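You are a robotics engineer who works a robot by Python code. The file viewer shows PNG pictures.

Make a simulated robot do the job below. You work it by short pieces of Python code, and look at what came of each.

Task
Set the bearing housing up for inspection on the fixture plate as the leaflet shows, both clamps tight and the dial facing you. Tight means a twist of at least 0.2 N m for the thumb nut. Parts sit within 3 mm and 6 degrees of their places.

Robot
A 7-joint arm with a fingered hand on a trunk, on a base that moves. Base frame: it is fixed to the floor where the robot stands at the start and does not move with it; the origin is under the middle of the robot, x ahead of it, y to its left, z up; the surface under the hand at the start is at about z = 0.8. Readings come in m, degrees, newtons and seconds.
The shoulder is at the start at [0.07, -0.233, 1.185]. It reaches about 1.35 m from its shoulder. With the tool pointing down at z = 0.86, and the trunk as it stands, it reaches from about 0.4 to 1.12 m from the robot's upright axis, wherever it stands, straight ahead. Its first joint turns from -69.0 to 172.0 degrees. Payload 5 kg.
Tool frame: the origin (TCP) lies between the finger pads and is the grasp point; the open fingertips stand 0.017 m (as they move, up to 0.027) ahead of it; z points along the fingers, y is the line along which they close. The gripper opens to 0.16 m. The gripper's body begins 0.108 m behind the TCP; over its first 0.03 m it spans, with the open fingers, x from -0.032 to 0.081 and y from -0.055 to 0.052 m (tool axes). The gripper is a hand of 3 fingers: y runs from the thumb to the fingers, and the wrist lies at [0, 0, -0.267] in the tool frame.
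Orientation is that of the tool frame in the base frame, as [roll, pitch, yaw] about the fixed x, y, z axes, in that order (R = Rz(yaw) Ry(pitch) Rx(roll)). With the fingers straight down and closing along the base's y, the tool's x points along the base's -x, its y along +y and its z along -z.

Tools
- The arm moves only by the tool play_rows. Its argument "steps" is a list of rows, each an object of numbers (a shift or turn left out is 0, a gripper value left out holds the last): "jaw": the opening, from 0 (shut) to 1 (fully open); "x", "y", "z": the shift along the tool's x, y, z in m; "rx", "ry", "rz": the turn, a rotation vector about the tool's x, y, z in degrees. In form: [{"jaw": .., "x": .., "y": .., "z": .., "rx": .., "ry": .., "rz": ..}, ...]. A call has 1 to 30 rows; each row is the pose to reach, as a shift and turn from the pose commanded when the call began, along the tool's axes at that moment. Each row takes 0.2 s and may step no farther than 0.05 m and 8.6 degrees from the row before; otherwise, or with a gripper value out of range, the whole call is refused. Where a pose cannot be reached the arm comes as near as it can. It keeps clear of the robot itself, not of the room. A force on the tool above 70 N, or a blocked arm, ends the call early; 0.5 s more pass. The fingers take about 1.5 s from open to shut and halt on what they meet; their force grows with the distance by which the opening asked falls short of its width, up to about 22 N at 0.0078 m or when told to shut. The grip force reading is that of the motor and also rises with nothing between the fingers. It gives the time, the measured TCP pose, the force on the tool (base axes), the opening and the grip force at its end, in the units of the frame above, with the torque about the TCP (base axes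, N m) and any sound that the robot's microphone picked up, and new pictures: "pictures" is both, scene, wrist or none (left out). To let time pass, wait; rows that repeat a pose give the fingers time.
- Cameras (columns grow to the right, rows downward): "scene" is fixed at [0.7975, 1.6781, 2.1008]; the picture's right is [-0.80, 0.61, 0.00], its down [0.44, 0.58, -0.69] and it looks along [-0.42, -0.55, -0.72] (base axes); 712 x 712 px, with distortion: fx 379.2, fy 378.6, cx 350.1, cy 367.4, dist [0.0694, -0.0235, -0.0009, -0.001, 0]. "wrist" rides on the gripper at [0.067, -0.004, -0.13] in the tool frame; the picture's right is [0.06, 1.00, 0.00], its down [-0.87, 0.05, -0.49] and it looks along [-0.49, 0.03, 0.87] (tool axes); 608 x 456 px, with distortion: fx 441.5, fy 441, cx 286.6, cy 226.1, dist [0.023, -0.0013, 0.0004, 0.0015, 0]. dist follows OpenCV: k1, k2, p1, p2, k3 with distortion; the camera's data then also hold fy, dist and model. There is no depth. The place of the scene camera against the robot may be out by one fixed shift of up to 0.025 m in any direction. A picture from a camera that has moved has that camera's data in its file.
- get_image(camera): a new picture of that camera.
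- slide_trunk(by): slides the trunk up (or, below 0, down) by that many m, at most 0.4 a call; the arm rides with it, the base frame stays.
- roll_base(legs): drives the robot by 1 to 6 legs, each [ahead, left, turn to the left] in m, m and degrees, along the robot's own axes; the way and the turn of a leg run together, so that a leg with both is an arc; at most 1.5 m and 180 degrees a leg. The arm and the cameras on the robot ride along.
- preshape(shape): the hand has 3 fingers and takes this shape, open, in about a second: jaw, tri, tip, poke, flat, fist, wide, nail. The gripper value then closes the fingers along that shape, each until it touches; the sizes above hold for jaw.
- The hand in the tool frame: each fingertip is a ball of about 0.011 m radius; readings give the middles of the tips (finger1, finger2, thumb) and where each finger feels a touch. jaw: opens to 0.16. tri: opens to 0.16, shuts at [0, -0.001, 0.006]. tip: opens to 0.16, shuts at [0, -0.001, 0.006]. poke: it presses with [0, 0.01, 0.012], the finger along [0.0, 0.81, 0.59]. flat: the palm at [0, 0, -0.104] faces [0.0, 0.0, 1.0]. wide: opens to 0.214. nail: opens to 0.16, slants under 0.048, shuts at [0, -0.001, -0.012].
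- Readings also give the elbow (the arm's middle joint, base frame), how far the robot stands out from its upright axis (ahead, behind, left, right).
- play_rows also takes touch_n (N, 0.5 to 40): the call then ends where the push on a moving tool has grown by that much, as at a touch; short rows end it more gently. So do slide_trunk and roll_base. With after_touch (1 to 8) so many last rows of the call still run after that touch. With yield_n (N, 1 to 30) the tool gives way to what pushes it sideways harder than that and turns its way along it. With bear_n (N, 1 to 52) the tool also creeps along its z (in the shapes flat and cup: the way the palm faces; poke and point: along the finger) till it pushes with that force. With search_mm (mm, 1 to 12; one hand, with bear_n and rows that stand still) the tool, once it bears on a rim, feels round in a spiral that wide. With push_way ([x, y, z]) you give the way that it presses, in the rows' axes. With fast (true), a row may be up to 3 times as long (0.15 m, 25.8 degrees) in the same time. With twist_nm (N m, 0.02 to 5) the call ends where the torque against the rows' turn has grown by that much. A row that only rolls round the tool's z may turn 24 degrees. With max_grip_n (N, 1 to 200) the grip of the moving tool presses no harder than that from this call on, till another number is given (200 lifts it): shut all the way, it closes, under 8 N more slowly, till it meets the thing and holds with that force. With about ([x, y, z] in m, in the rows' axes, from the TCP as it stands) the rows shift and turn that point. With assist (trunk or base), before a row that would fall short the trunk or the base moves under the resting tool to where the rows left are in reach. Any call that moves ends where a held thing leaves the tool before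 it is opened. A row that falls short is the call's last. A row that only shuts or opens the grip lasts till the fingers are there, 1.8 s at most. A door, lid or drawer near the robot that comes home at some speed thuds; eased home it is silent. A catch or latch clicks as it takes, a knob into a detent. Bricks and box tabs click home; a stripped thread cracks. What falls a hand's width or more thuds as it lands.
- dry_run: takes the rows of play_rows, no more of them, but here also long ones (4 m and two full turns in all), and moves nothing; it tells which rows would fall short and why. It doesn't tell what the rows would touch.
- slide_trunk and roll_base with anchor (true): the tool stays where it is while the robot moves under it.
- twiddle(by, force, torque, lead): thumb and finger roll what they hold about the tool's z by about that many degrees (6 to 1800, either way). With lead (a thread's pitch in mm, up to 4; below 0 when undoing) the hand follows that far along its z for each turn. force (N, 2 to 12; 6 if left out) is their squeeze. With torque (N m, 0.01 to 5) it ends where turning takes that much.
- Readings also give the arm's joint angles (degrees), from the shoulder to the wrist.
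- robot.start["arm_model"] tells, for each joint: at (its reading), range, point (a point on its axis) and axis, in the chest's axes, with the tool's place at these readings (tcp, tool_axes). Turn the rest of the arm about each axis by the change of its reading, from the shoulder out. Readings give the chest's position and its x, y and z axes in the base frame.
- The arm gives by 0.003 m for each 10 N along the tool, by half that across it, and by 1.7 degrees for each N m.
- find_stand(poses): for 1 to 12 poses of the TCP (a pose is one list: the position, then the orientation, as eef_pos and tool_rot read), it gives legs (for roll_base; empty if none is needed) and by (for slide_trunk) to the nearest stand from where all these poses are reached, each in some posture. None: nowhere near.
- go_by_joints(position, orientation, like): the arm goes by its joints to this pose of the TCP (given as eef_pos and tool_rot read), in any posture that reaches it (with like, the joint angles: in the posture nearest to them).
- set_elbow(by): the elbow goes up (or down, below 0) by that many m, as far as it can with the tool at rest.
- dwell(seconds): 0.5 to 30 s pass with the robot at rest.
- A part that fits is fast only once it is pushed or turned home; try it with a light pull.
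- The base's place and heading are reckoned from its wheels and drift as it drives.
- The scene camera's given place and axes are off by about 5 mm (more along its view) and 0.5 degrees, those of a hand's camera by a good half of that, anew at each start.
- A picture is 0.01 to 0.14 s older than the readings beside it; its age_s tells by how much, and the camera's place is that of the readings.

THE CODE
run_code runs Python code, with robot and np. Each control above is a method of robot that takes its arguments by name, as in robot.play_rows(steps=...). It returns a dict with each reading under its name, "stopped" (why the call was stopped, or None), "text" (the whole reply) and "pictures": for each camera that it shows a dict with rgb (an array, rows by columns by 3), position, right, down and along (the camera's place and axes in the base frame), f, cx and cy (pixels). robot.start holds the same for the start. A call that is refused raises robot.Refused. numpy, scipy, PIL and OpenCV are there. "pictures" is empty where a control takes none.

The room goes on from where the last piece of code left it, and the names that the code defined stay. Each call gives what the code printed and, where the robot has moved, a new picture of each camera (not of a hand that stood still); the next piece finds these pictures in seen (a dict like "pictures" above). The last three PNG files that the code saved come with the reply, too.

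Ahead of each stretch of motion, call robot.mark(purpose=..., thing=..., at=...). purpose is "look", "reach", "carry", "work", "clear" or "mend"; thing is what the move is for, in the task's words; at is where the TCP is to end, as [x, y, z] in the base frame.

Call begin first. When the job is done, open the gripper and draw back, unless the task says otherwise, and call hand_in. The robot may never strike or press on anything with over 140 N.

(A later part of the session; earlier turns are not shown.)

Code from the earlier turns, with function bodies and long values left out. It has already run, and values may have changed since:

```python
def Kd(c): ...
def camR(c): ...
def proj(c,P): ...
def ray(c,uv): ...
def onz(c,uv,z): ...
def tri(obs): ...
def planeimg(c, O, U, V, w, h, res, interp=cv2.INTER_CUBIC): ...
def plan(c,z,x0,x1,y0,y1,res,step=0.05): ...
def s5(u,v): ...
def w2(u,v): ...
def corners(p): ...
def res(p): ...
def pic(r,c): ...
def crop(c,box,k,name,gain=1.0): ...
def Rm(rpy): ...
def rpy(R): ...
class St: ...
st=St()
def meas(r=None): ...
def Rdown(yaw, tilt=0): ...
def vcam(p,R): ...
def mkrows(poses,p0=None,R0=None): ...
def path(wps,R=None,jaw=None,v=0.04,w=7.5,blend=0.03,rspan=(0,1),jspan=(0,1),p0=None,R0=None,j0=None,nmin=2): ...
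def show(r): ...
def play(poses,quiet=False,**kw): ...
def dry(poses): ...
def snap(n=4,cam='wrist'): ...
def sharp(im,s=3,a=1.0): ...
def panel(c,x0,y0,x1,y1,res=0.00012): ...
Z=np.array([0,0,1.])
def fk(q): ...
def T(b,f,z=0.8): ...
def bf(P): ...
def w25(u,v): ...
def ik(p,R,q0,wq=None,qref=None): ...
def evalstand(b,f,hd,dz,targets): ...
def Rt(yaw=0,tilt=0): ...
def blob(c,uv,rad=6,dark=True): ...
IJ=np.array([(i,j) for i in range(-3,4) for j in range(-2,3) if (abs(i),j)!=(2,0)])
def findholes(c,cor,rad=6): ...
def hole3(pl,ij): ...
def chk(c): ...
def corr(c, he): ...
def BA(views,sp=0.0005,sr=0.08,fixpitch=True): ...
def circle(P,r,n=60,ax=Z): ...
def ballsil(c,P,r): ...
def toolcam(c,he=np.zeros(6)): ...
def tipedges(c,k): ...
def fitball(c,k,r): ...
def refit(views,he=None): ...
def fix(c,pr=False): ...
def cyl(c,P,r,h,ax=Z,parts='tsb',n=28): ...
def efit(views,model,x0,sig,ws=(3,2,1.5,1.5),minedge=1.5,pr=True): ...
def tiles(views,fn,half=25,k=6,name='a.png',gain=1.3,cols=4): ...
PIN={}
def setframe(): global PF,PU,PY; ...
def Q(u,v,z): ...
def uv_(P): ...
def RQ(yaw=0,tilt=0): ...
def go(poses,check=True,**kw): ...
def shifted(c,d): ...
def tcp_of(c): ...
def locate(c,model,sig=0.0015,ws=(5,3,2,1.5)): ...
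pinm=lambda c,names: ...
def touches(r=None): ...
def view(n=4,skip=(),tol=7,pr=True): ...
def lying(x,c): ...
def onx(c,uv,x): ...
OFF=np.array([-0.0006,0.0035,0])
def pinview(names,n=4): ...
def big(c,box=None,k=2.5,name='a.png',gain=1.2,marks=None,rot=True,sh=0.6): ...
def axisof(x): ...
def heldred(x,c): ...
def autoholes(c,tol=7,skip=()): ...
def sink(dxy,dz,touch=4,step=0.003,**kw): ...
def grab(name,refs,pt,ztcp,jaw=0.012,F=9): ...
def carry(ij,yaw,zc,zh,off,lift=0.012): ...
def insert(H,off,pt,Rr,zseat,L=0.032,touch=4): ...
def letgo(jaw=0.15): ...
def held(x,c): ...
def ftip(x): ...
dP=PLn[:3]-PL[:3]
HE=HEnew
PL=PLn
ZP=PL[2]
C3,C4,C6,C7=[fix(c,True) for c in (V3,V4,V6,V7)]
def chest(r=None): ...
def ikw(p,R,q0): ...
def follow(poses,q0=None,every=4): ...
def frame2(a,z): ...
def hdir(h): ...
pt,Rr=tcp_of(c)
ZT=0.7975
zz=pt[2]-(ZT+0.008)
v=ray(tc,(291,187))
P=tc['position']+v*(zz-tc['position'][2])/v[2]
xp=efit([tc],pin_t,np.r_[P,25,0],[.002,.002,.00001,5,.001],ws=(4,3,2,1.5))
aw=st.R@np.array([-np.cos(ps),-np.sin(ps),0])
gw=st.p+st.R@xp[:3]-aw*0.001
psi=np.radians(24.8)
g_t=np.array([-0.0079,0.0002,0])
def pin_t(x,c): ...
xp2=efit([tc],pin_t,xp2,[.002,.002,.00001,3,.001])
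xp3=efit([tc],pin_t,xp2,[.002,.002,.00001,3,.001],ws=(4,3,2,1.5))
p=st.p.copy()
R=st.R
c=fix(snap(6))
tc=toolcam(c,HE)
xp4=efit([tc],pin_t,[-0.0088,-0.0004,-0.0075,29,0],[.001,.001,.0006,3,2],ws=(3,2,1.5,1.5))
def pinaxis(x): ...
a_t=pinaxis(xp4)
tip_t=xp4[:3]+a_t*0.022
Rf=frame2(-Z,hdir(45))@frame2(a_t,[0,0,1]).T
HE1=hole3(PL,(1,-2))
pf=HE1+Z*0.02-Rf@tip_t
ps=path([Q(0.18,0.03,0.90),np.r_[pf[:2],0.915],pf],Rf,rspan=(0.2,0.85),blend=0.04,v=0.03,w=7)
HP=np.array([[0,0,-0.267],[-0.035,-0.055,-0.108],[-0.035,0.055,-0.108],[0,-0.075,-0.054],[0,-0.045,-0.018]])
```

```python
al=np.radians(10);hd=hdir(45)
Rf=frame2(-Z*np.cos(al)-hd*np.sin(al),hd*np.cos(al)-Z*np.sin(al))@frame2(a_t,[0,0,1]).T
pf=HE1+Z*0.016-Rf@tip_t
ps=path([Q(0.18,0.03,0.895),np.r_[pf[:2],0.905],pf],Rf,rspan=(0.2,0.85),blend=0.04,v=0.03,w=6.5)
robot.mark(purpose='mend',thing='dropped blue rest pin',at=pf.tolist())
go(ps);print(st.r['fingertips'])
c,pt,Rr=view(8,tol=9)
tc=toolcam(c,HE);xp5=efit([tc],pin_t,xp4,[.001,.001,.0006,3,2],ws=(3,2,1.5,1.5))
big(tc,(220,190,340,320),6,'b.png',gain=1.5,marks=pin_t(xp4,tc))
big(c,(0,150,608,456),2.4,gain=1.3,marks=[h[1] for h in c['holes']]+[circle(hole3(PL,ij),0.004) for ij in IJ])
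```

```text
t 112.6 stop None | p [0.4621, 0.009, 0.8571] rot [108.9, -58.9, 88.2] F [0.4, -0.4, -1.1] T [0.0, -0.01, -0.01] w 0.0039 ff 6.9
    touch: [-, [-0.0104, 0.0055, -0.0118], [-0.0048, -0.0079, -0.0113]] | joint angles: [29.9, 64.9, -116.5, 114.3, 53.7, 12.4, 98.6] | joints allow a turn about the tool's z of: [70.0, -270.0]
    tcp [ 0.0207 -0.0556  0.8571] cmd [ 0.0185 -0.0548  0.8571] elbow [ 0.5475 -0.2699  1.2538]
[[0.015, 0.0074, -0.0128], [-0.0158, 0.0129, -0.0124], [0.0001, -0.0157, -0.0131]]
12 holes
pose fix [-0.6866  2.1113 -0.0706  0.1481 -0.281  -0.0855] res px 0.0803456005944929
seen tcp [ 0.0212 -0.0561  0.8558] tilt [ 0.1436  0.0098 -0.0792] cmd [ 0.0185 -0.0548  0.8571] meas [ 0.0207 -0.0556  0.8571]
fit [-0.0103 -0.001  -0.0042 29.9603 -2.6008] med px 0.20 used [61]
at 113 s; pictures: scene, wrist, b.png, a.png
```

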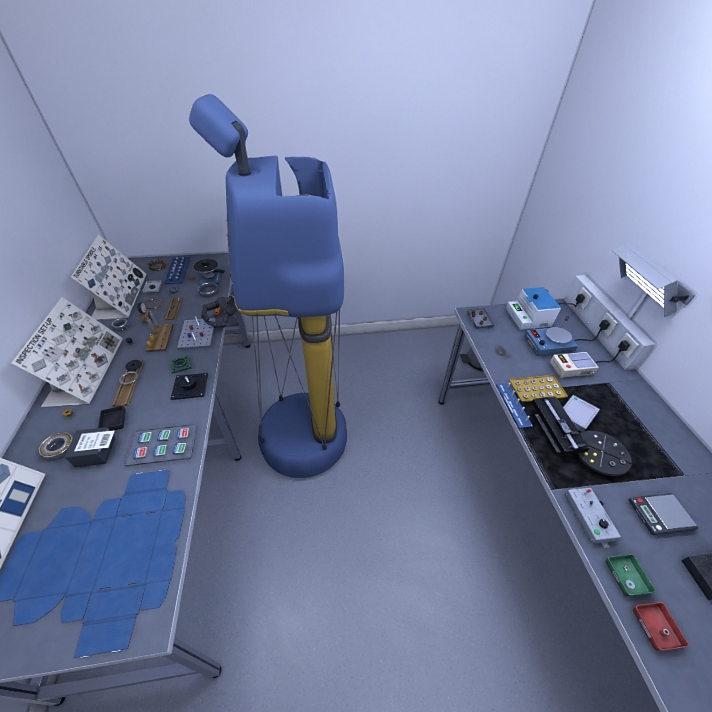

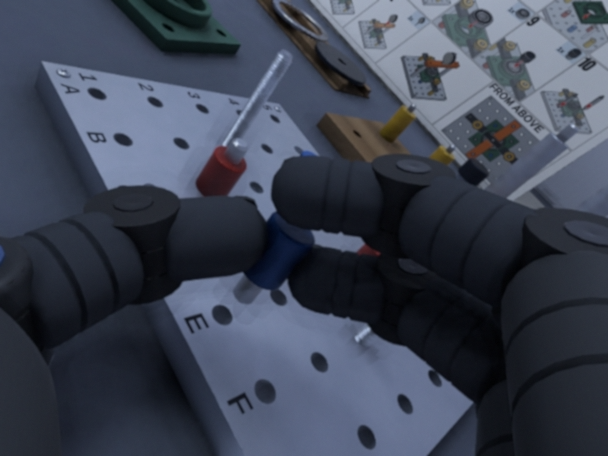

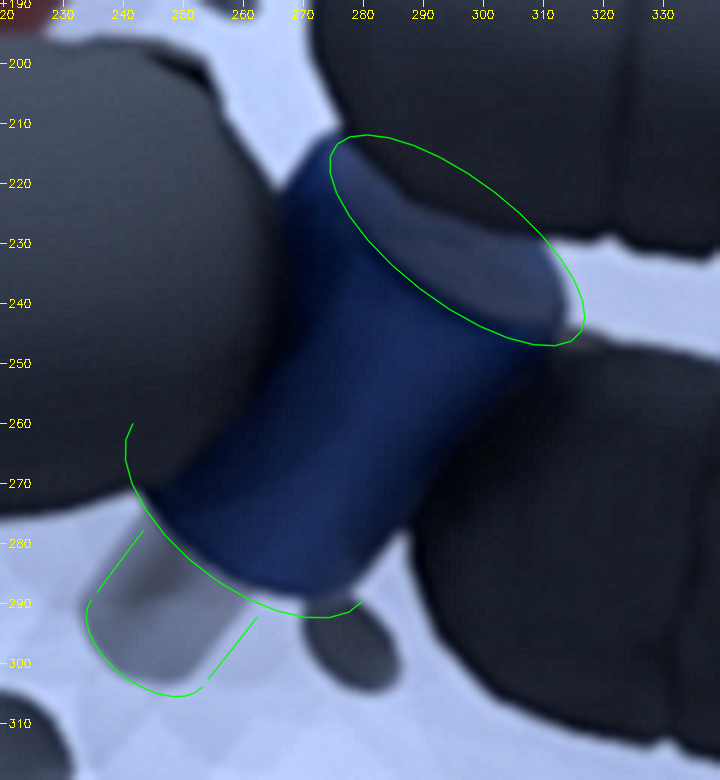

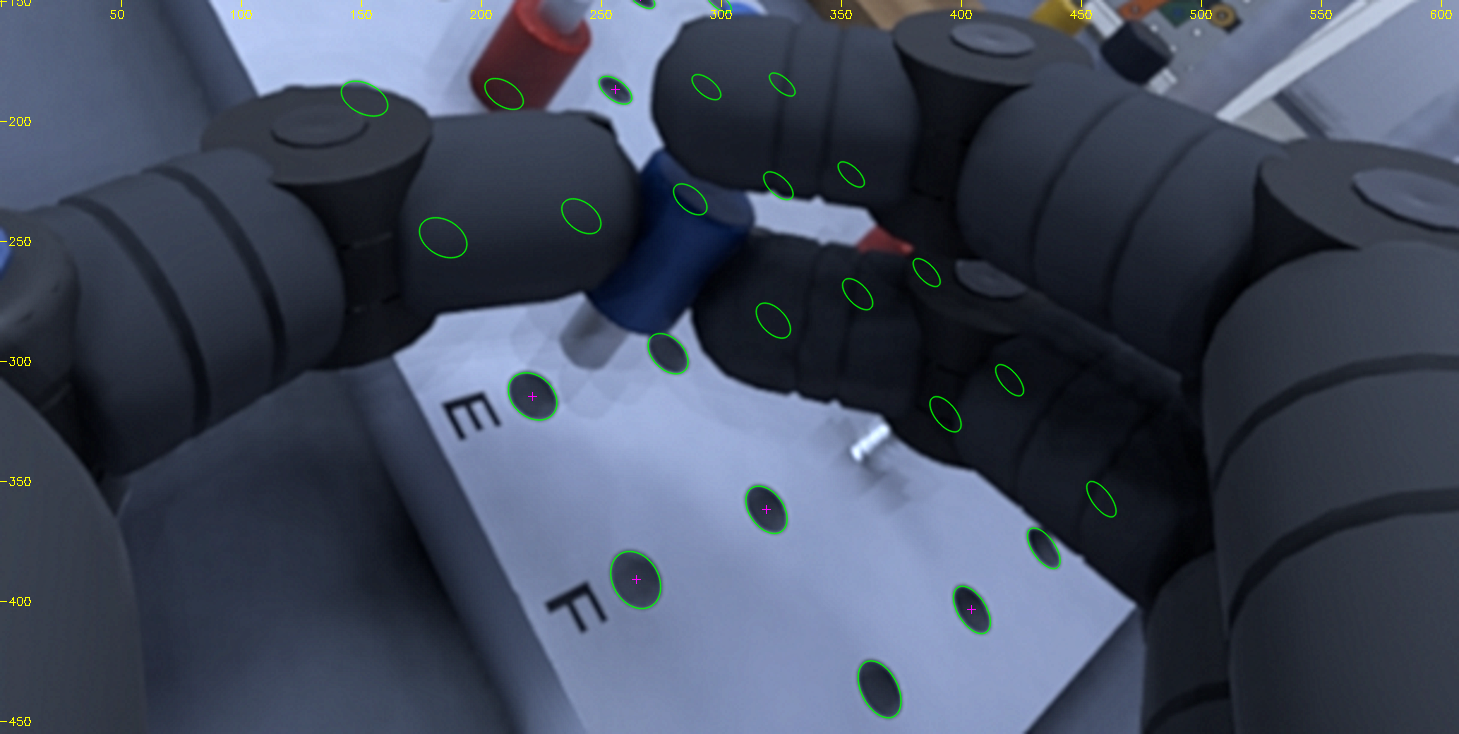

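```python
def fitheld(c,x0):
    tc=toolcam(c,HE);x=efit([tc],pin_t,np.r_[-0.0092,x0[1:]],[.0002,.001,.002,3,3],ws=(3,2,1.5,1.5));return x,tc
xp5,tc=fitheld(c,np.array([-0.0092,-0.001,-0.0055,30,-1]))
big(tc,(220,190,340,320),6,'b.png',gain=1.5,marks=pin_t(xp5,tc))
def tipinfo(x,pt,Rr):
    a=Rr@pinaxis(x);tip=pt+Rr@(x[:3]+pinaxis(x)*0.022);lat=np.cross(Z,hd)
    e=tip-HE1;print('tip - hole: ahead %.4f left %.4f up %.4f | axis ahead %.1f left %.1f deg'%(e@hd,e@lat,e[2],np.degrees(np.arcsin(a@hd)),np.degrees(np.arcsin(a@lat))));return e,a
e,a=tipinfo(xp5,pt,Rr)
go(path([st.p-e*[1,1,0]-Z*(e[2]-0.003)],v=0.006));print(st.r['fingertips'])
c,pt,Rr=view(8,tol=9);xp6,tc=fitheld(c,xp5);e,a=tipinfo(xp6,pt,Rr)
big(c,(190,190,340,340),6,gain=1.5,marks=[circle(HE1,0.004)]+[p_@Rr.T+pt for p_ in pin_t(xp6,tc)])
```

```text
fit [-0.0102 -0.001  -0.0043 29.9103 -2.5292] med px 0.20 used [61]
tip - hole: ahead -0.0014 left -0.0006 up 0.0134 | axis ahead -12.1 left 0.2 deg
t 114.1 stop None | p [0.464, 0.0102, 0.8454] rot [108.9, -58.9, 88.0] F [0.3, -0.5, -0.1] T [0.02, -0.01, 0.02] w 0.0039 ff 7.1
    touch: [-, [-0.0107, 0.0075, -0.0111], [-0.0046, -0.0075, -0.0113]] | joint angles: [29.2, 64.0, -116.1, 112.9, 54.1, 12.6, 99.0] | joints allow a turn about the tool's z of: [70.0, -270.0]
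    tcp [ 0.0187 -0.0546  0.8454] cmd [ 0.017  -0.0542  0.8467] elbow [ 0.5408 -0.2715  1.2504]
[[0.015, 0.0074, -0.0128], [-0.0158, 0.0129, -0.0124], [0.0001, -0.0157, -0.0131]]
11 holes
pose fix [-0.0668  2.2997 -0.1575  0.1572 -0.1877 -0.0237] res px 0.0795517781465879
seen tcp [ 0.0198 -0.0558  0.845 ] tilt [ 0.1035  0.1143 -0.1381] cmd [ 0.017  -0.0542  0.8467] meas [ 0.0187 -0.0546  0.8454]
fit [-0.0103 -0.001  -0.0044 30.045  -2.9683] med px 0.21 used [61]
tip - hole: ahead -0.0006 left 0.0002 up 0.0027 | axis ahead -12.7 left 0.3 deg
at 114 s; pictures: scene, wrist, b.png, a.png
```

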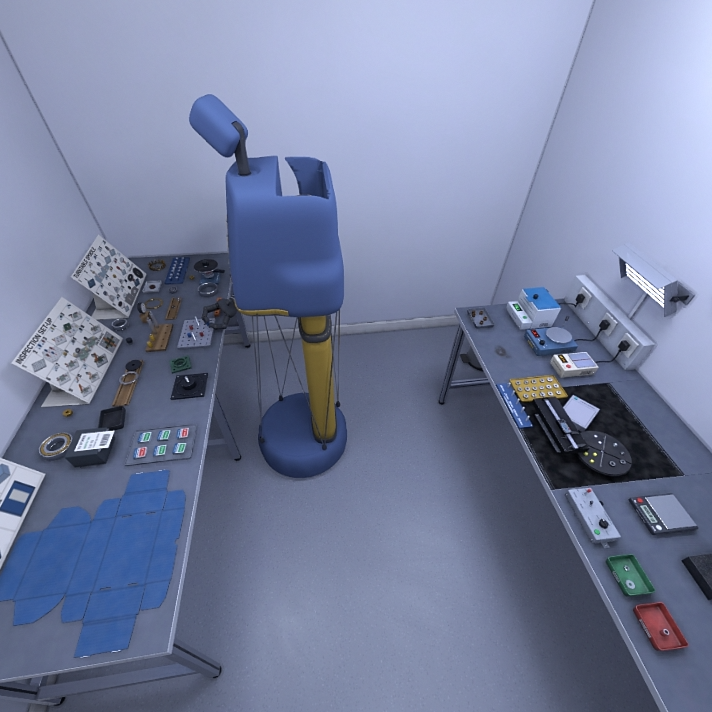

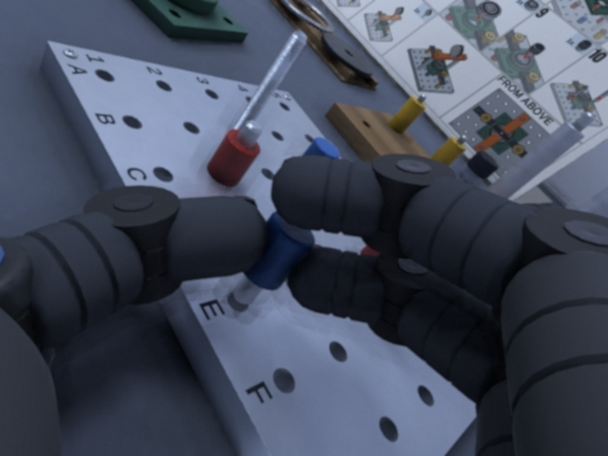

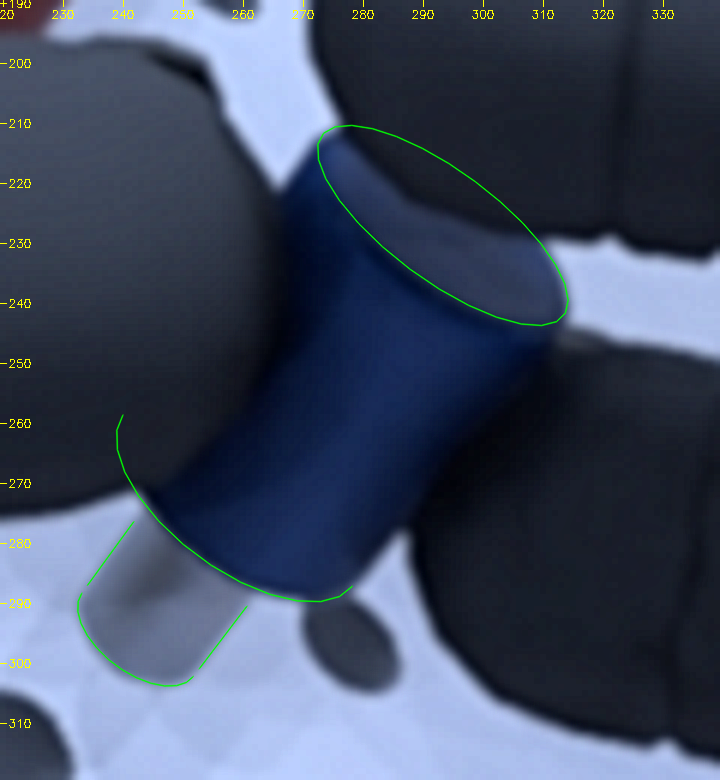

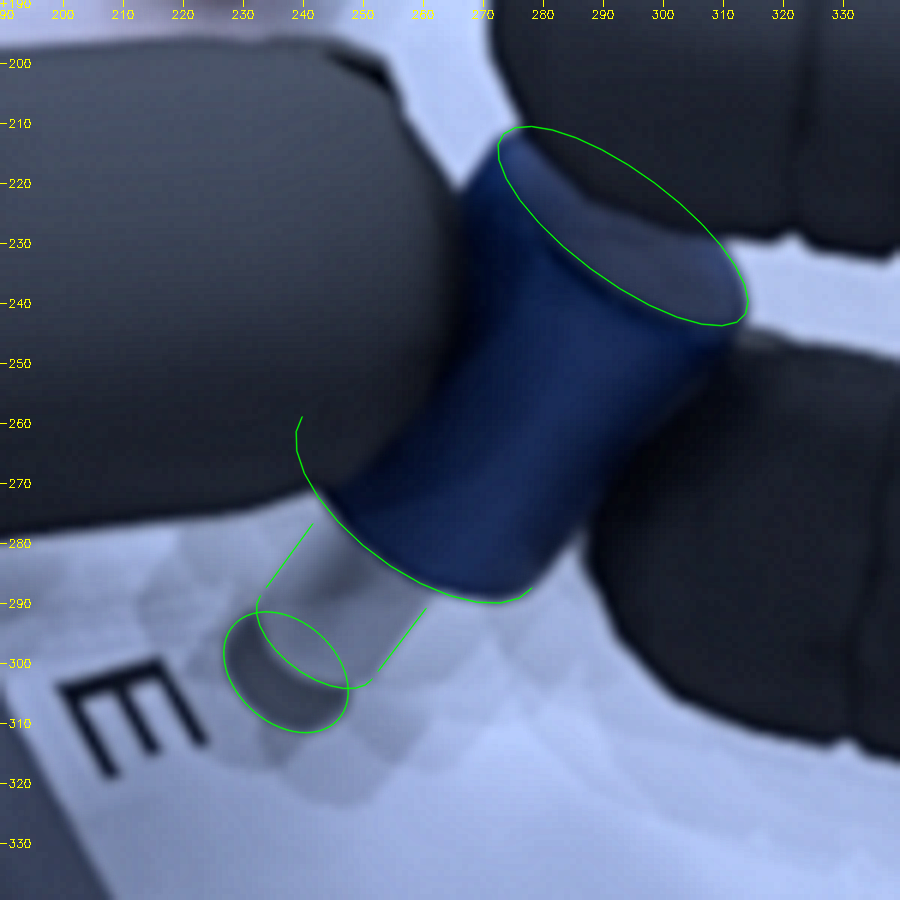

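```python
sink(hd*0.0012,-0.008,touch=2.0,step=0.0015);print(st.r['fingertips'])
c,pt,Rr=view(8,tol=9);xp7,tc=fitheld(c,xp6);e,a=tipinfo(xp7,pt,Rr)
big(c,(190,190,340,340),6,gain=1.5,marks=[circle(HE1,0.004)]+[p_@Rr.T+pt for p_ in pin_t(xp6,tc)][:2])
```

```text
t 115.8 stop None | p [0.4659, 0.0114, 0.8386] rot [108.9, -58.9, 88.1] F [1.1, -1.0, 0.8] T [-0.02, 0.03, 0.0] w 0.0039 ff 6.8
    touch: [-, [-0.0111, 0.0055, -0.0117], [-0.0047, -0.0085, -0.0109]] | joint angles: [29.7, 63.2, -117.0, 111.9, 54.9, 12.5, 99.4] | joints allow a turn about the tool's z of: [70.0, -270.0]
    tcp [ 0.0167 -0.0536  0.8386] cmd [ 0.0162 -0.0534  0.8387] elbow [ 0.5415 -0.2638  1.2433]
[[0.015, 0.0074, -0.0128], [-0.0158, 0.0129, -0.0124], [0.0001, -0.0157, -0.0131]]
11 holes
pose fix [-0.3653  1.4316 -0.8364  0.0617 -0.1154  0.0339] res px 0.09619370268547162
seen tcp [ 0.0188 -0.0551  0.8373] tilt [ 0.1021  0.0924 -0.1149] cmd [ 0.0162 -0.0534  0.8387] meas [ 0.0167 -0.0536  0.8386]
fit [-0.0106 -0.0006 -0.0036 27.7535 -1.2007] med px 0.11 used [55]
tip - hole: ahead 0.0020 left -0.0011 up -0.0053 | axis ahead -10.9 left -2.0 deg
at 116 s; pictures: scene, wrist, a.png
```

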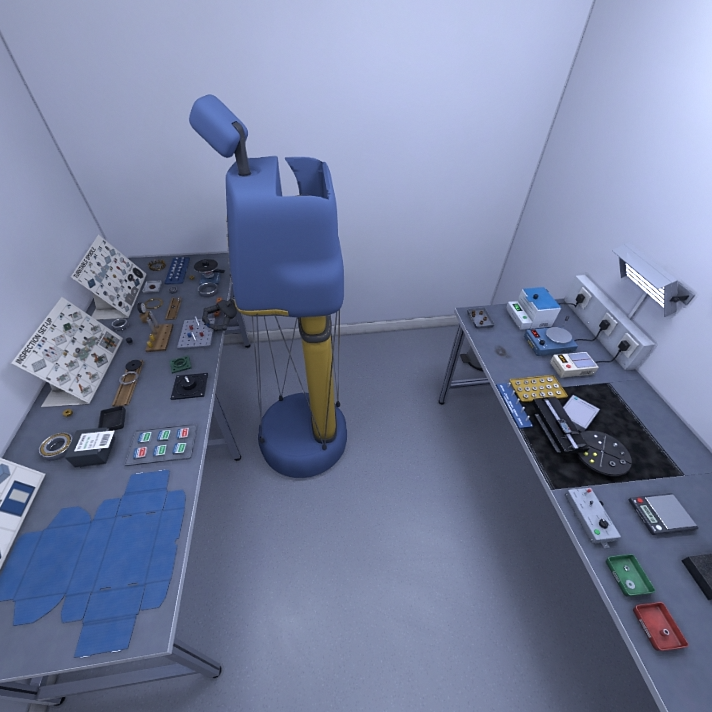

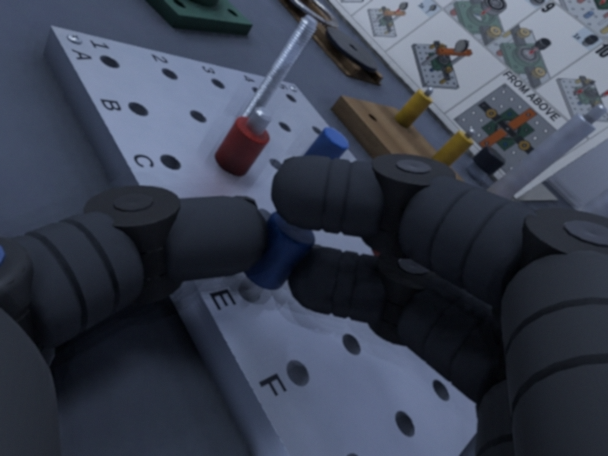

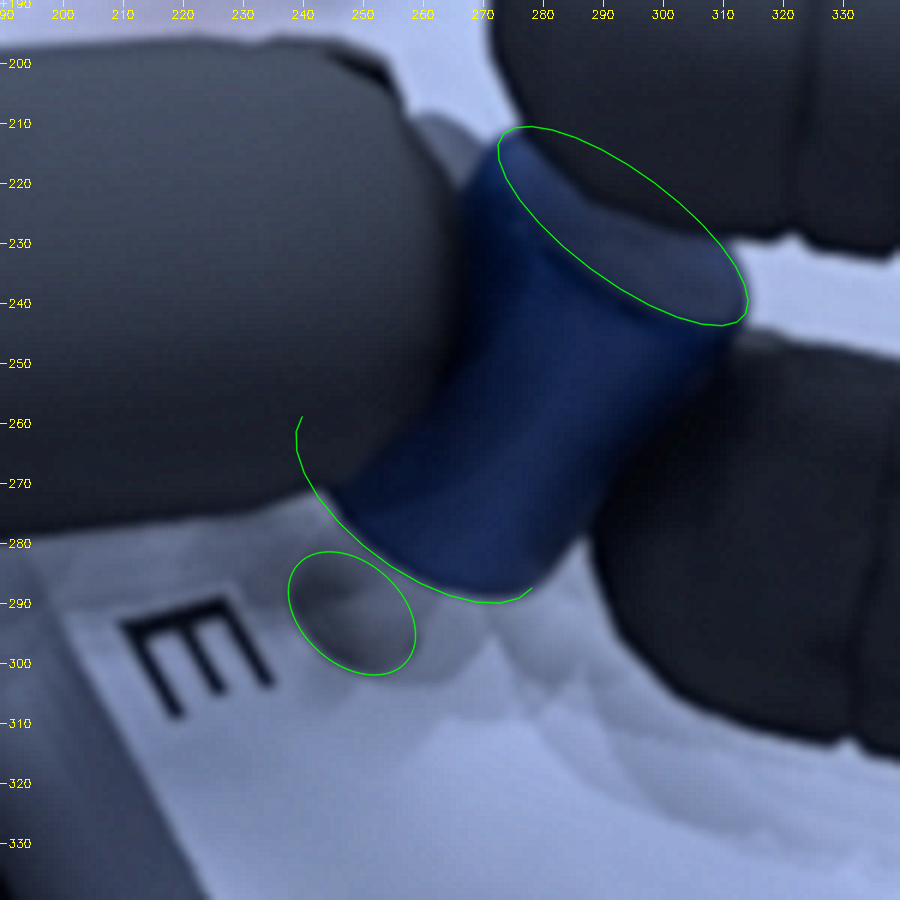

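```python
p=st.p.copy();R=st.R
go([(p-hd*0.0046*k/4-Z*0.0015*k/4,R) for k in range(1,5)]+[(p-hd*0.0046-Z*(0.0015+0.0013*k),R) for k in range(1,6)],touch_n=5);print(st.r['fingertips'])
c,pt,Rr=view(8,tol=9);xp8,tc=fitheld(c,xp7+[0,0,0,1,8]);e,a=tipinfo(xp8,pt,Rr)
big(c,(190,170,340,320),6,gain=1.8,marks=[circle(HE1,0.004)]+cyl(c,HE1+Z*0.02,0.008,0.02))
```

```text
t 118.2 stop stopped in row 9: the force on the tool changed by as much as was asked; the commanded pose now lies on the row's line, as far along as the tool got | p [0.4607, 0.0106, 0.8337] rot [109.5, -59.1, 87.6] F [-0.8, -0.2, 3.1] T [0.07, 0.08, 0.05] w 0.0036 ff 7.6
    touch: [-, [-0.0111, 0.0066, -0.0085], [-0.0057, -0.0089, -0.009]] | joint angles: [29.1, 63.1, -116.8, 111.4, 54.9, 12.9, 99.8] | joints allow a turn about the tool's z of: [70.0, -270.0] | stopped in row 9: the force on the tool changed by as much as was asked; the commanded pose now lies on the row's line, as far along as the tool got
    tcp [ 0.02   -0.0576  0.8337] cmd [ 0.02   -0.0576  0.8337] elbow [ 0.5409 -0.2656  1.2395]
[[0.015, 0.0074, -0.0128], [-0.0158, 0.0129, -0.0124], [0.0001, -0.0157, -0.0131]]
9 holes
pose fix [-0.0989  1.4289 -0.1261  0.082  -0.0943 -0.0141] res px 0.14166069923572353
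seen tcp [ 0.0212 -0.0581  0.8318] tilt [-0.0911  0.0524 -0.0779] cmd [ 0.02   -0.0576  0.8337] meas [ 0.02   -0.0576  0.8337]
fit [-0.0093 -0.0007 -0.004  28.963   5.2644] med px 0.15 used [48]
tip - hole: ahead 0.0004 left 0.0007 up -0.0100 | axis ahead -4.7 left -0.5 deg
at 118 s; pictures: scene, wrist, a.png
```

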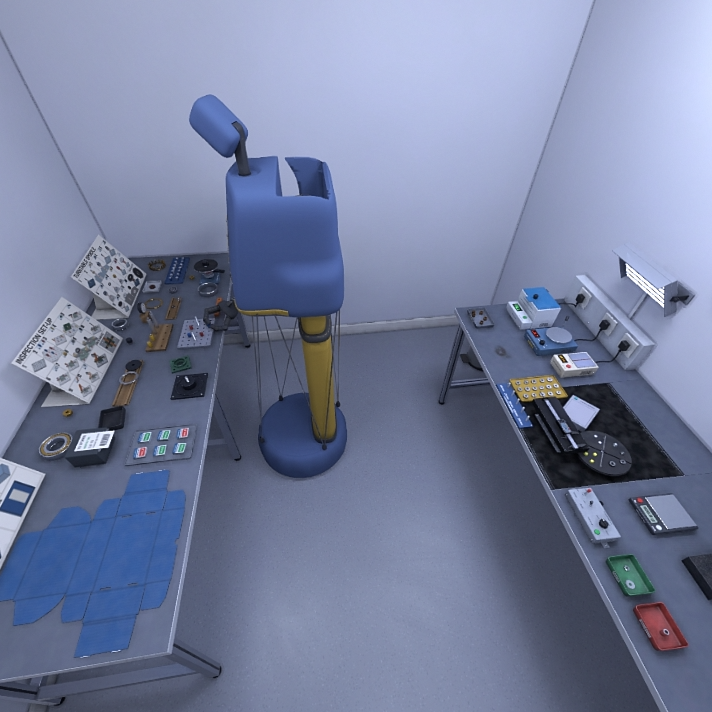

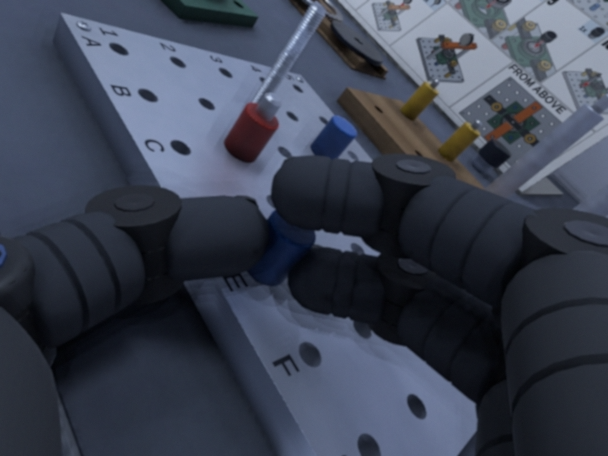

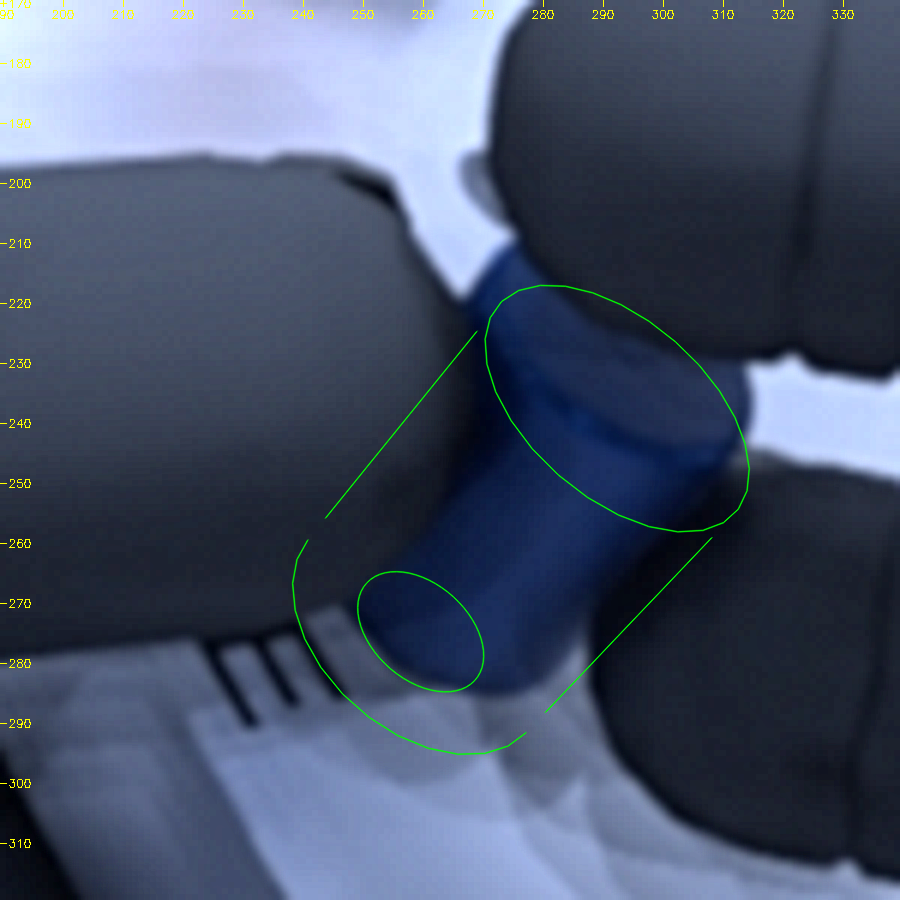

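```python
p=st.p.copy();R=st.R
go([(p+Z*0.0005,R,0.075),(p+Z*0.002,R,0.1),(p+Z*0.0035,R,0.125),(p+Z*0.004,R,0.125)],max_grip_n=12);print(st.r['fingertips'])
c,pt,Rr=view(4,tol=9);big(c,(190,170,340,320),4,'b.png',gain=1.8,marks=cyl(c,HE1+Z*0.02,0.008,0.02))
```

```text
t 120.0 stop None | p [0.4604, 0.0091, 0.8373] rot [109.0, -59.0, 88.0] F [0.6, 0.6, -0.8] T [0.01, 0.03, -0.02] w 0.0203 ff 0.0
    joint angles: [29.1, 63.4, -116.7, 111.9, 54.8, 12.9, 99.4] | joints allow a turn about the tool's z of: [70.0, -270.0]
    tcp [ 0.0214 -0.0571  0.8373] cmd [ 0.02   -0.0576  0.8377] elbow [ 0.5396 -0.2684  1.2415]
[[0.0155, 0.0197, -0.0117], [-0.0147, 0.0199, -0.0116], [-0.0007, -0.0238, -0.0132]]
13 holes
pose fix [-0.3652  1.6447 -0.3721  0.1126 -0.1353  0.0115] res px 0.1123548574454827
seen tcp [ 0.0216 -0.0583  0.8363] tilt [-0.2175 -0.1941 -0.1123] cmd [ 0.02   -0.0576  0.8377] meas [ 0.0214 -0.0571  0.8373]
at 120 s; pictures: scene, wrist, b.png
```

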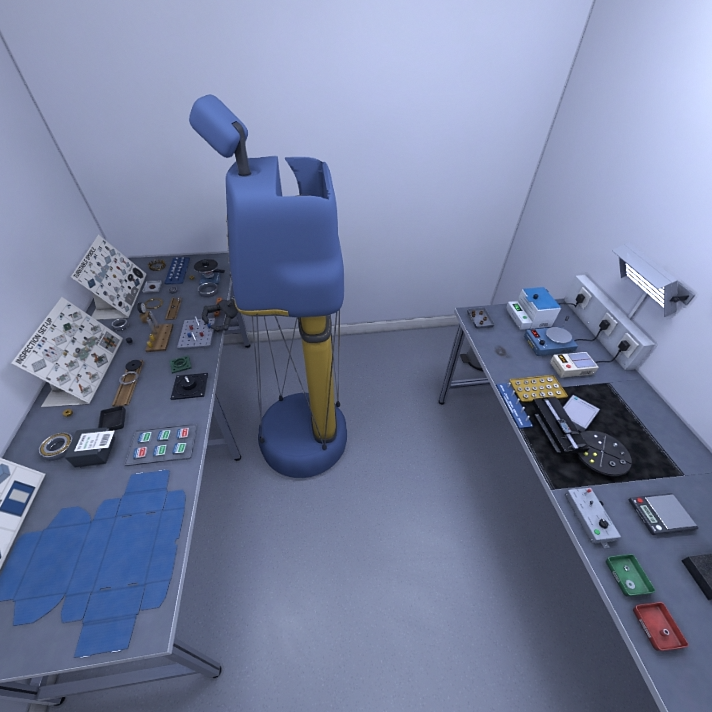

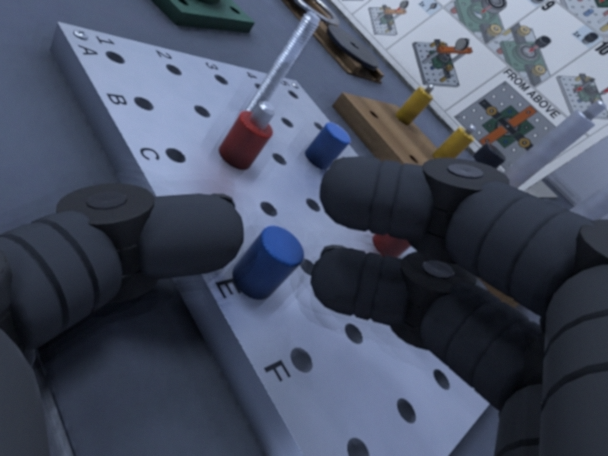

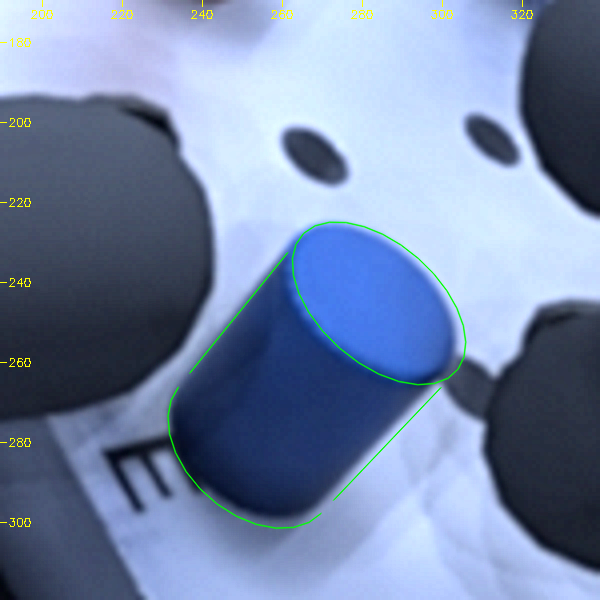

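```python
R=RQ(-30);p=HE1-R@OFF;p[2]=0.915
robot.mark(purpose='mend',thing='dropped blue rest pin',at=p.tolist())
go(path([st.p+Z*0.055,p],R,jaw=0.6,rspan=(0.4,1),jspan=(0.4,1),blend=0.02,v=0.025,w=8))
r=robot.preshape(shape='tip');st.r=r;st.jaw=1.0
c,pt,Rr=view(4)
PIN['e1']=np.r_[HE1+Z*0.02,0.0076,0.02]
p2=p.copy();p2[2]=0.868
go([(p,R,0.5)]+path([p2],R,jaw=0.16,j0=0.5,jspan=(0,0.5),v=0.012),max_grip_n=12);print(st.r['fingertips'])
c,pt,Rr=view(4);big(c,(100,0,500,330),3,gain=1.3,marks=pinm(c,['e1']))
```

```text
t 125.7 stop None | p [0.4496, 0.0018, 0.9146] rot [179.7, 0.1, 119.4] F [0.2, 0.3, -0.3] T [-0.03, 0.02, -0.03] w 0.0943 ff 0.1
    joint angles: [81.3, 46.9, -118.3, 137.4, -69.4, -29.8, 115.8] | joints allow a turn about the tool's z of: [50.0, -290.0]
    tcp [ 0.0332 -0.0627  0.9146] cmd [ 0.0327 -0.0623  0.915 ] elbow [0.4318 0.0071 1.4142]
25 holes
pose fix [ 0.0023 -1.9752  0.0818  0.0057 -0.0324 -0.0689] res px 0.06934877841633881
seen tcp [ 0.0343 -0.0631  0.9135] tilt [-0.0182 -0.4647 -0.025 ] cmd [ 0.0327 -0.0623  0.915 ] meas [ 0.0334 -0.063   0.9145]
t 130.3 stop None | p [0.4509, 0.0032, 0.8675] rot [179.8, 0.1, 119.6] F [0.4, 0.3, -0.6] T [0.0, -0.01, -0.02] w 0.0265 ff 0.2
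    joint angles: [76.9, 45.9, -119.6, 133.0, -65.6, -33.1, 111.3] | joints allow a turn about the tool's z of: [60.0, -280.0]
    tcp [ 0.0313 -0.0623  0.8675] cmd [ 0.0327 -0.0623  0.868 ] elbow [0.4257 0.0053 1.3834]
[[0.0152, 0.0231, 0.0059], [-0.0144, 0.0213, 0.006], [0.0005, -0.0237, 0.004]]
7 holes
pose fix [ 0.311  -1.0529  0.2072 -0.0003 -0.0321 -0.028 ] res px 0.07381836324191315
seen tcp [ 0.0314 -0.0632  0.8661] tilt [-0.0799 -0.235   0.0477] cmd [ 0.0327 -0.0623  0.868 ] meas [ 0.0313 -0.0623  0.8675]
at 130 s; pictures: scene, wrist, a.png
```

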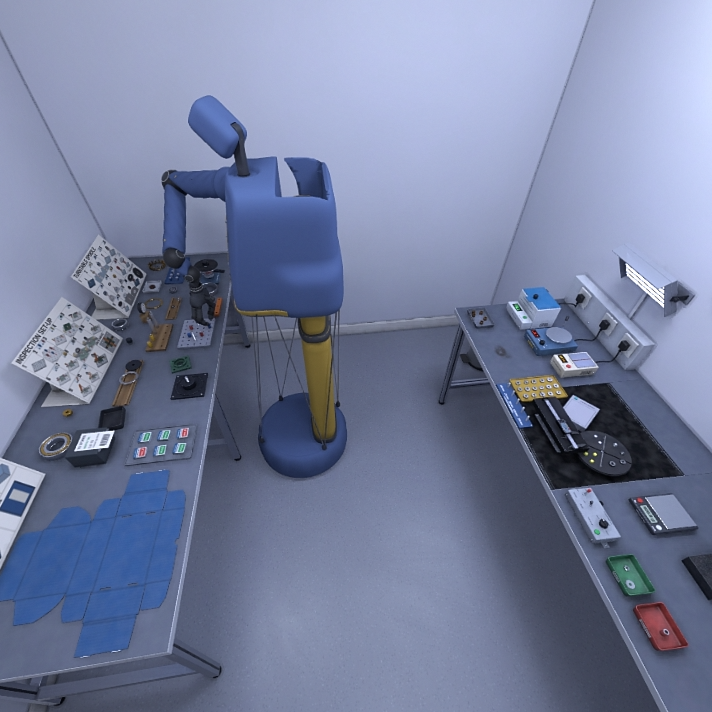

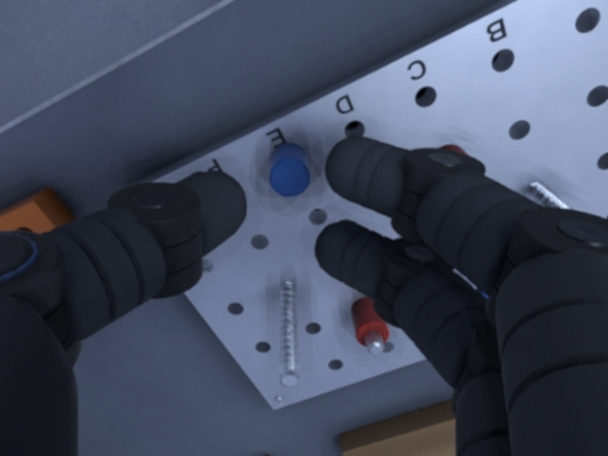

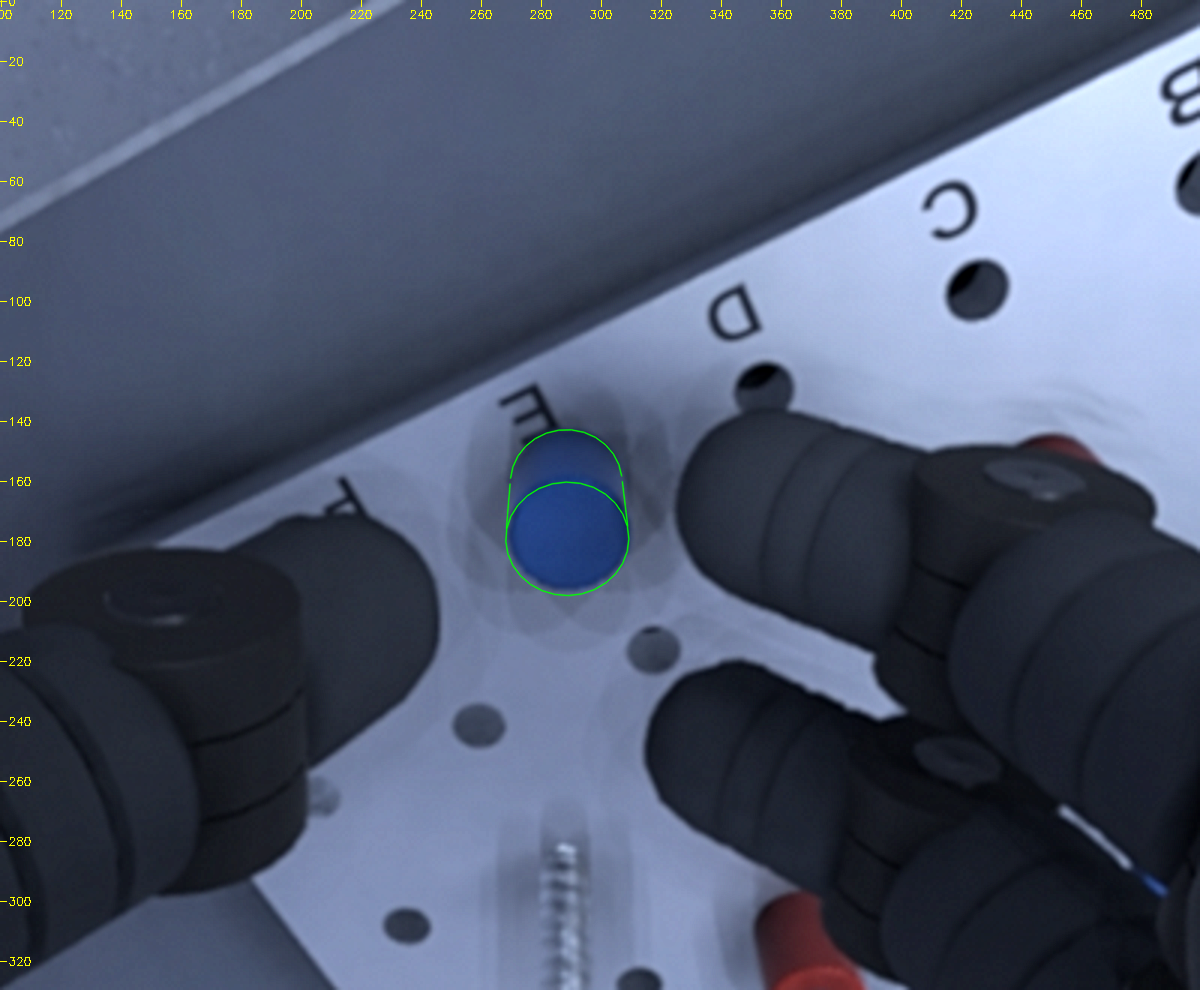

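```python
OFF=np.array([-0.0007,0.0045,0])
def grab2(P,pt,ztcp,viewfn,jaw=0.018,F=9):
    R=st.R;tgt=P-R@OFF;tgt[2]=ztcp
    go(path([tgt-0.8*(pt-st.p)],R,v=0.015),quiet=True)
    c,pt,Rr=viewfn();print('pin in tool',Rr.T@(P-pt))
    d=tgt-pt;d[2]=0
    assert np.linalg.norm(d)<0.004
    if np.linalg.norm(d)<0.0007:d*=0
    r=go([(st.p+d,R,0.06),(st.p+d,R,jaw)],max_grip_n=F);print(r['fingertips'])
    return (Rr.T@(P-pt))[2]
def held(x,c,h=0.02): return cyl(c,x[:3],0.0077,h,ax=axisof(x),parts='tb')
def inhand(ztop,x0=None,h=0.02,name='a.png',c=None,tilt=0.01):
    c=snap(6) if c is None else c;tc=toolcam(c,HE)
    x=efit([tc],lambda x,c:held(x,c,h),np.r_[OFF[:2],ztop,0,0] if x0 is None else x0,[.001,.001,.00001,tilt,tilt],minedge=2.5)
    big(tc,(250,150,340,260),6,name,gain=2,marks=held(x,tc,h));return x
zt=grab2(HE1+Z*0.02,pt,0.8365,view)
assert st.r['finger_force']>3
xa=inhand(zt,name='b.png')
H=hole3(PL,(1,-1));R=st.R;p2=H-R@np.r_[xa[:2],0];p2[2]=0.855
robot.mark(purpose='carry',thing='blue rest pin',at=p2.tolist())
go([(st.p+Z*0.005,R),(st.p+Z*0.012,R)]+path([np.r_[st.p[:2],0.86],p2+Z*0.004,p2],R,p0=st.p+Z*0.012,v=0.012,blend=0.008));print(st.r['fingertips'])
c,pt,Rr=view(6);xb=inhand(zt,xa,c=c)
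```

```text
7 holes
pose fix [ 0.7282 -0.1599  1.4376 -0.0121 -0.0558 -0.0079] res px 0.08073554340172412
seen tcp [ 0.0356 -0.0624  0.8366] tilt [-0.1814 -0.2335  0.0324] cmd [ 0.0346 -0.0621  0.838 ] meas [ 0.035  -0.0627  0.8369]
pin in tool [0.0007 0.006  0.0043]
t 133.1 stop None | p [0.4497, 0.0028, 0.8378] rot [179.7, 0.2, 119.6] F [-0.5, 0.2, -0.1] T [0.0, 0.0, -0.01] w 0.0052 ff 8.9
    touch: [[0.007, 0.0082, 0.0049], [-0.008, 0.0099, 0.0065], [0.0015, -0.0023, 0.0035]] | joint angles: [74.0, 46.0, -119.7, 130.2, -63.2, -34.8, 107.8] | joints allow a turn about the tool's z of: [60.0, -280.0]
    tcp [ 0.0323 -0.0631  0.8378] cmd [ 0.0326 -0.0625  0.838 ] elbow [ 0.4274 -0.0021  1.3649]
[[0.0149, 0.0117, 0.005], [-0.0144, 0.0135, 0.0056], [-0.0008, -0.0129, 0.0038]]
fit [-0.0012  0.0054  0.0043  0.0007 -0.0011] med px 0.15 used [26]
t 134.8 stop None | p [0.4742, -0.0151, 0.8549] rot [179.8, 0.1, 119.6] F [-0.2, -0.3, -0.1] T [0.0, -0.01, -0.03] w 0.0036 ff 6.2
    touch: [[0.0072, 0.0083, 0.0062], [-0.0077, 0.0083, 0.0054], [0.0015, -0.0027, 0.0045]] | joint angles: [76.7, 46.2, -118.5, 129.2, -64.4, -31.0, 107.3] | joints allow a turn about the tool's z of: [60.0, -280.0]
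    tcp [ 0.0352 -0.0329  0.8549] cmd [ 0.0341 -0.0337  0.855 ] elbow [0.4278 0.004  1.3846]
[[0.0148, 0.0107, 0.0062], [-0.0144, 0.0135, 0.0056], [-0.0008, -0.0129, 0.0038]]
8 holes
pose fix [-0.0362 -0.2876  1.2247 -0.0049 -0.1129  0.0565] res px 0.10353917186079606
seen tcp [ 0.0351 -0.0335  0.8547] tilt [-0.0042 -0.2008  0.1064] cmd [ 0.0341 -0.0337  0.855 ] meas [ 0.0352 -0.0329  0.8549]
fit [-0.001   0.006   0.0043  0.0015 -0.002 ] med px 0.19 used [30]
at 135 s; pictures: scene, wrist, b.png, a.png
```

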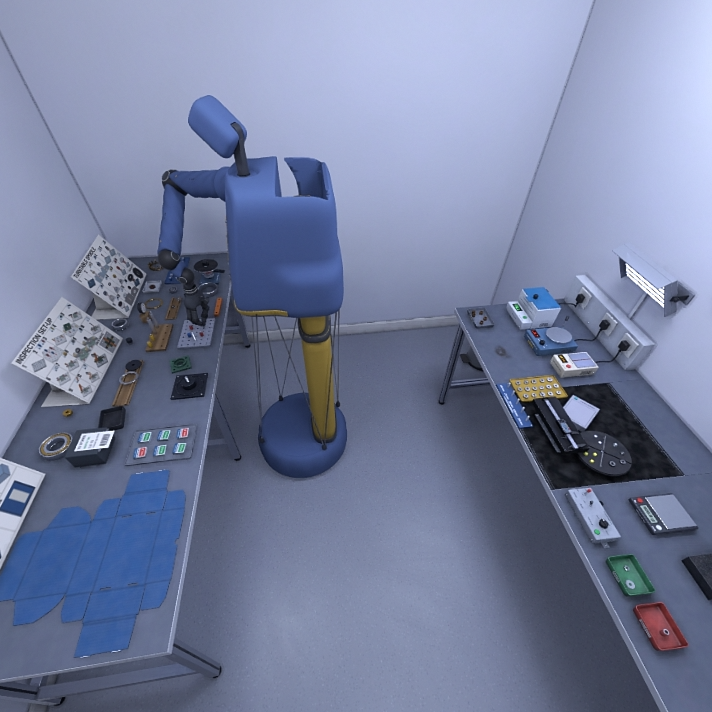

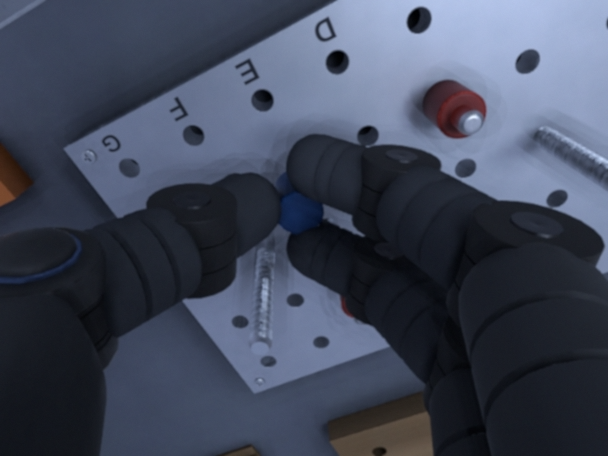

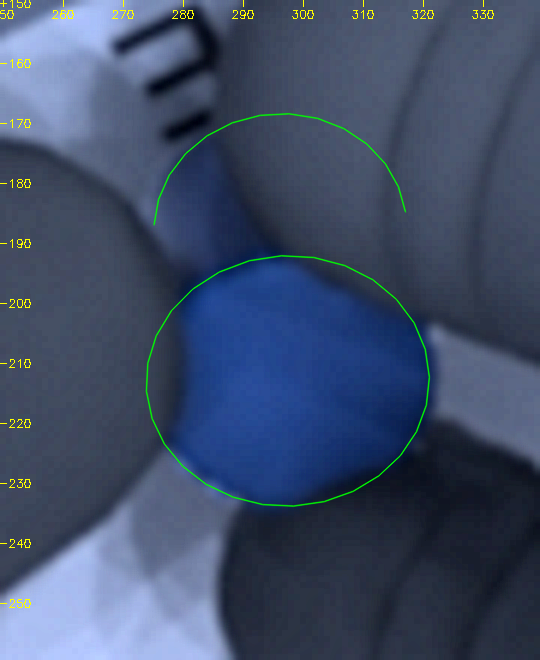

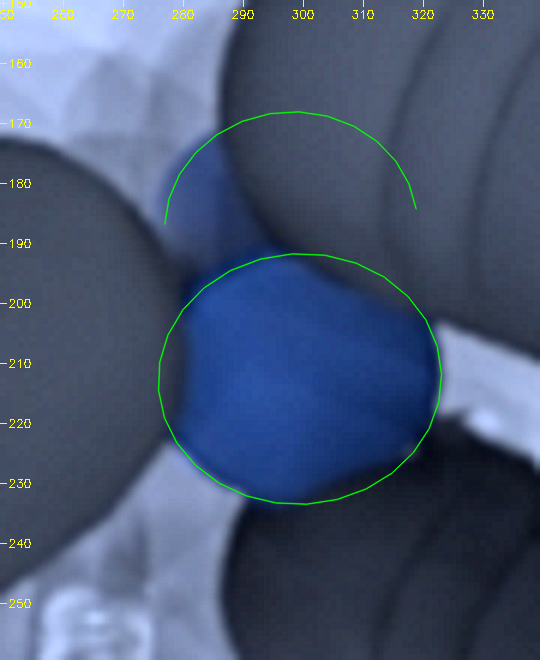

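```python
st.thing='blue rest pin'
ok=insert(H,np.r_[xb[:2],0],pt,Rr,0.8368,L=0.036)
if ok:
    letgo()
    OFF=np.array([-0.0007,0.005,0])
    R=RQ(55);p=PIN['y2'][:3]-R@OFF;p[2]=0.882
    st.thing='yellow heel post'
    robot.mark(purpose='reach',thing=st.thing,at=p.tolist())
    go(path([np.r_[st.p[:2],0.915],np.r_[p[:2],0.915],p],R,rspan=(0.2,0.85),blend=0.03));print(st.r['fingertips'])
    pinm=lambda c,names:sum([cyl(c,PIN[n][:3],0.0077,PIN[n][4]) for n in names],[])
    c,pt,Rr=pinview(['y2'])
    big(c,(0,0,608,456),2,marks=pinm(c,['y1','y2','c1','c2'])+[circle(Q(u,0.156,ZP)+dP*[1,1,0]*0,0.0043) for u in(-0.085,-0.035,0.015)],gain=1.5)
```

```text
pin - hole 0.0003158885011516033 0.0005336279995754281 0.006382366831694686
t 136.2 stop stopped in row 4: the force on the tool changed by as much as was asked; the commanded pose now lies on the row's line, as far along as the tool got | p [0.4732, -0.0139, 0.8478] rot [179.7, 0.2, 119.6] F [0.2, -0.6, 0.6] T [0.0, -0.01, 0.01] w 0.0036 ff 7.3
    touch: [[0.0073, 0.0075, 0.0054], [-0.0086, 0.0089, 0.0057], [0.0, -0.0019, 0.0049]] | joint angles: [75.9, 46.0, -118.5, 128.7, -63.9, -31.6, 106.9] | joints allow a turn about the tool's z of: [60.0, -280.0] | stopped in row 4: the force on the tool changed by as much as was asked; the commanded pose now lies on the row's line, as far along as the tool got
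    tcp [ 0.0347 -0.0344  0.8478] cmd [ 0.0347 -0.0344  0.8478] elbow [0.4271 0.0037 1.3771]
seat? 0.01100000000000001
at 136 s; pictures: scene, wrist
```

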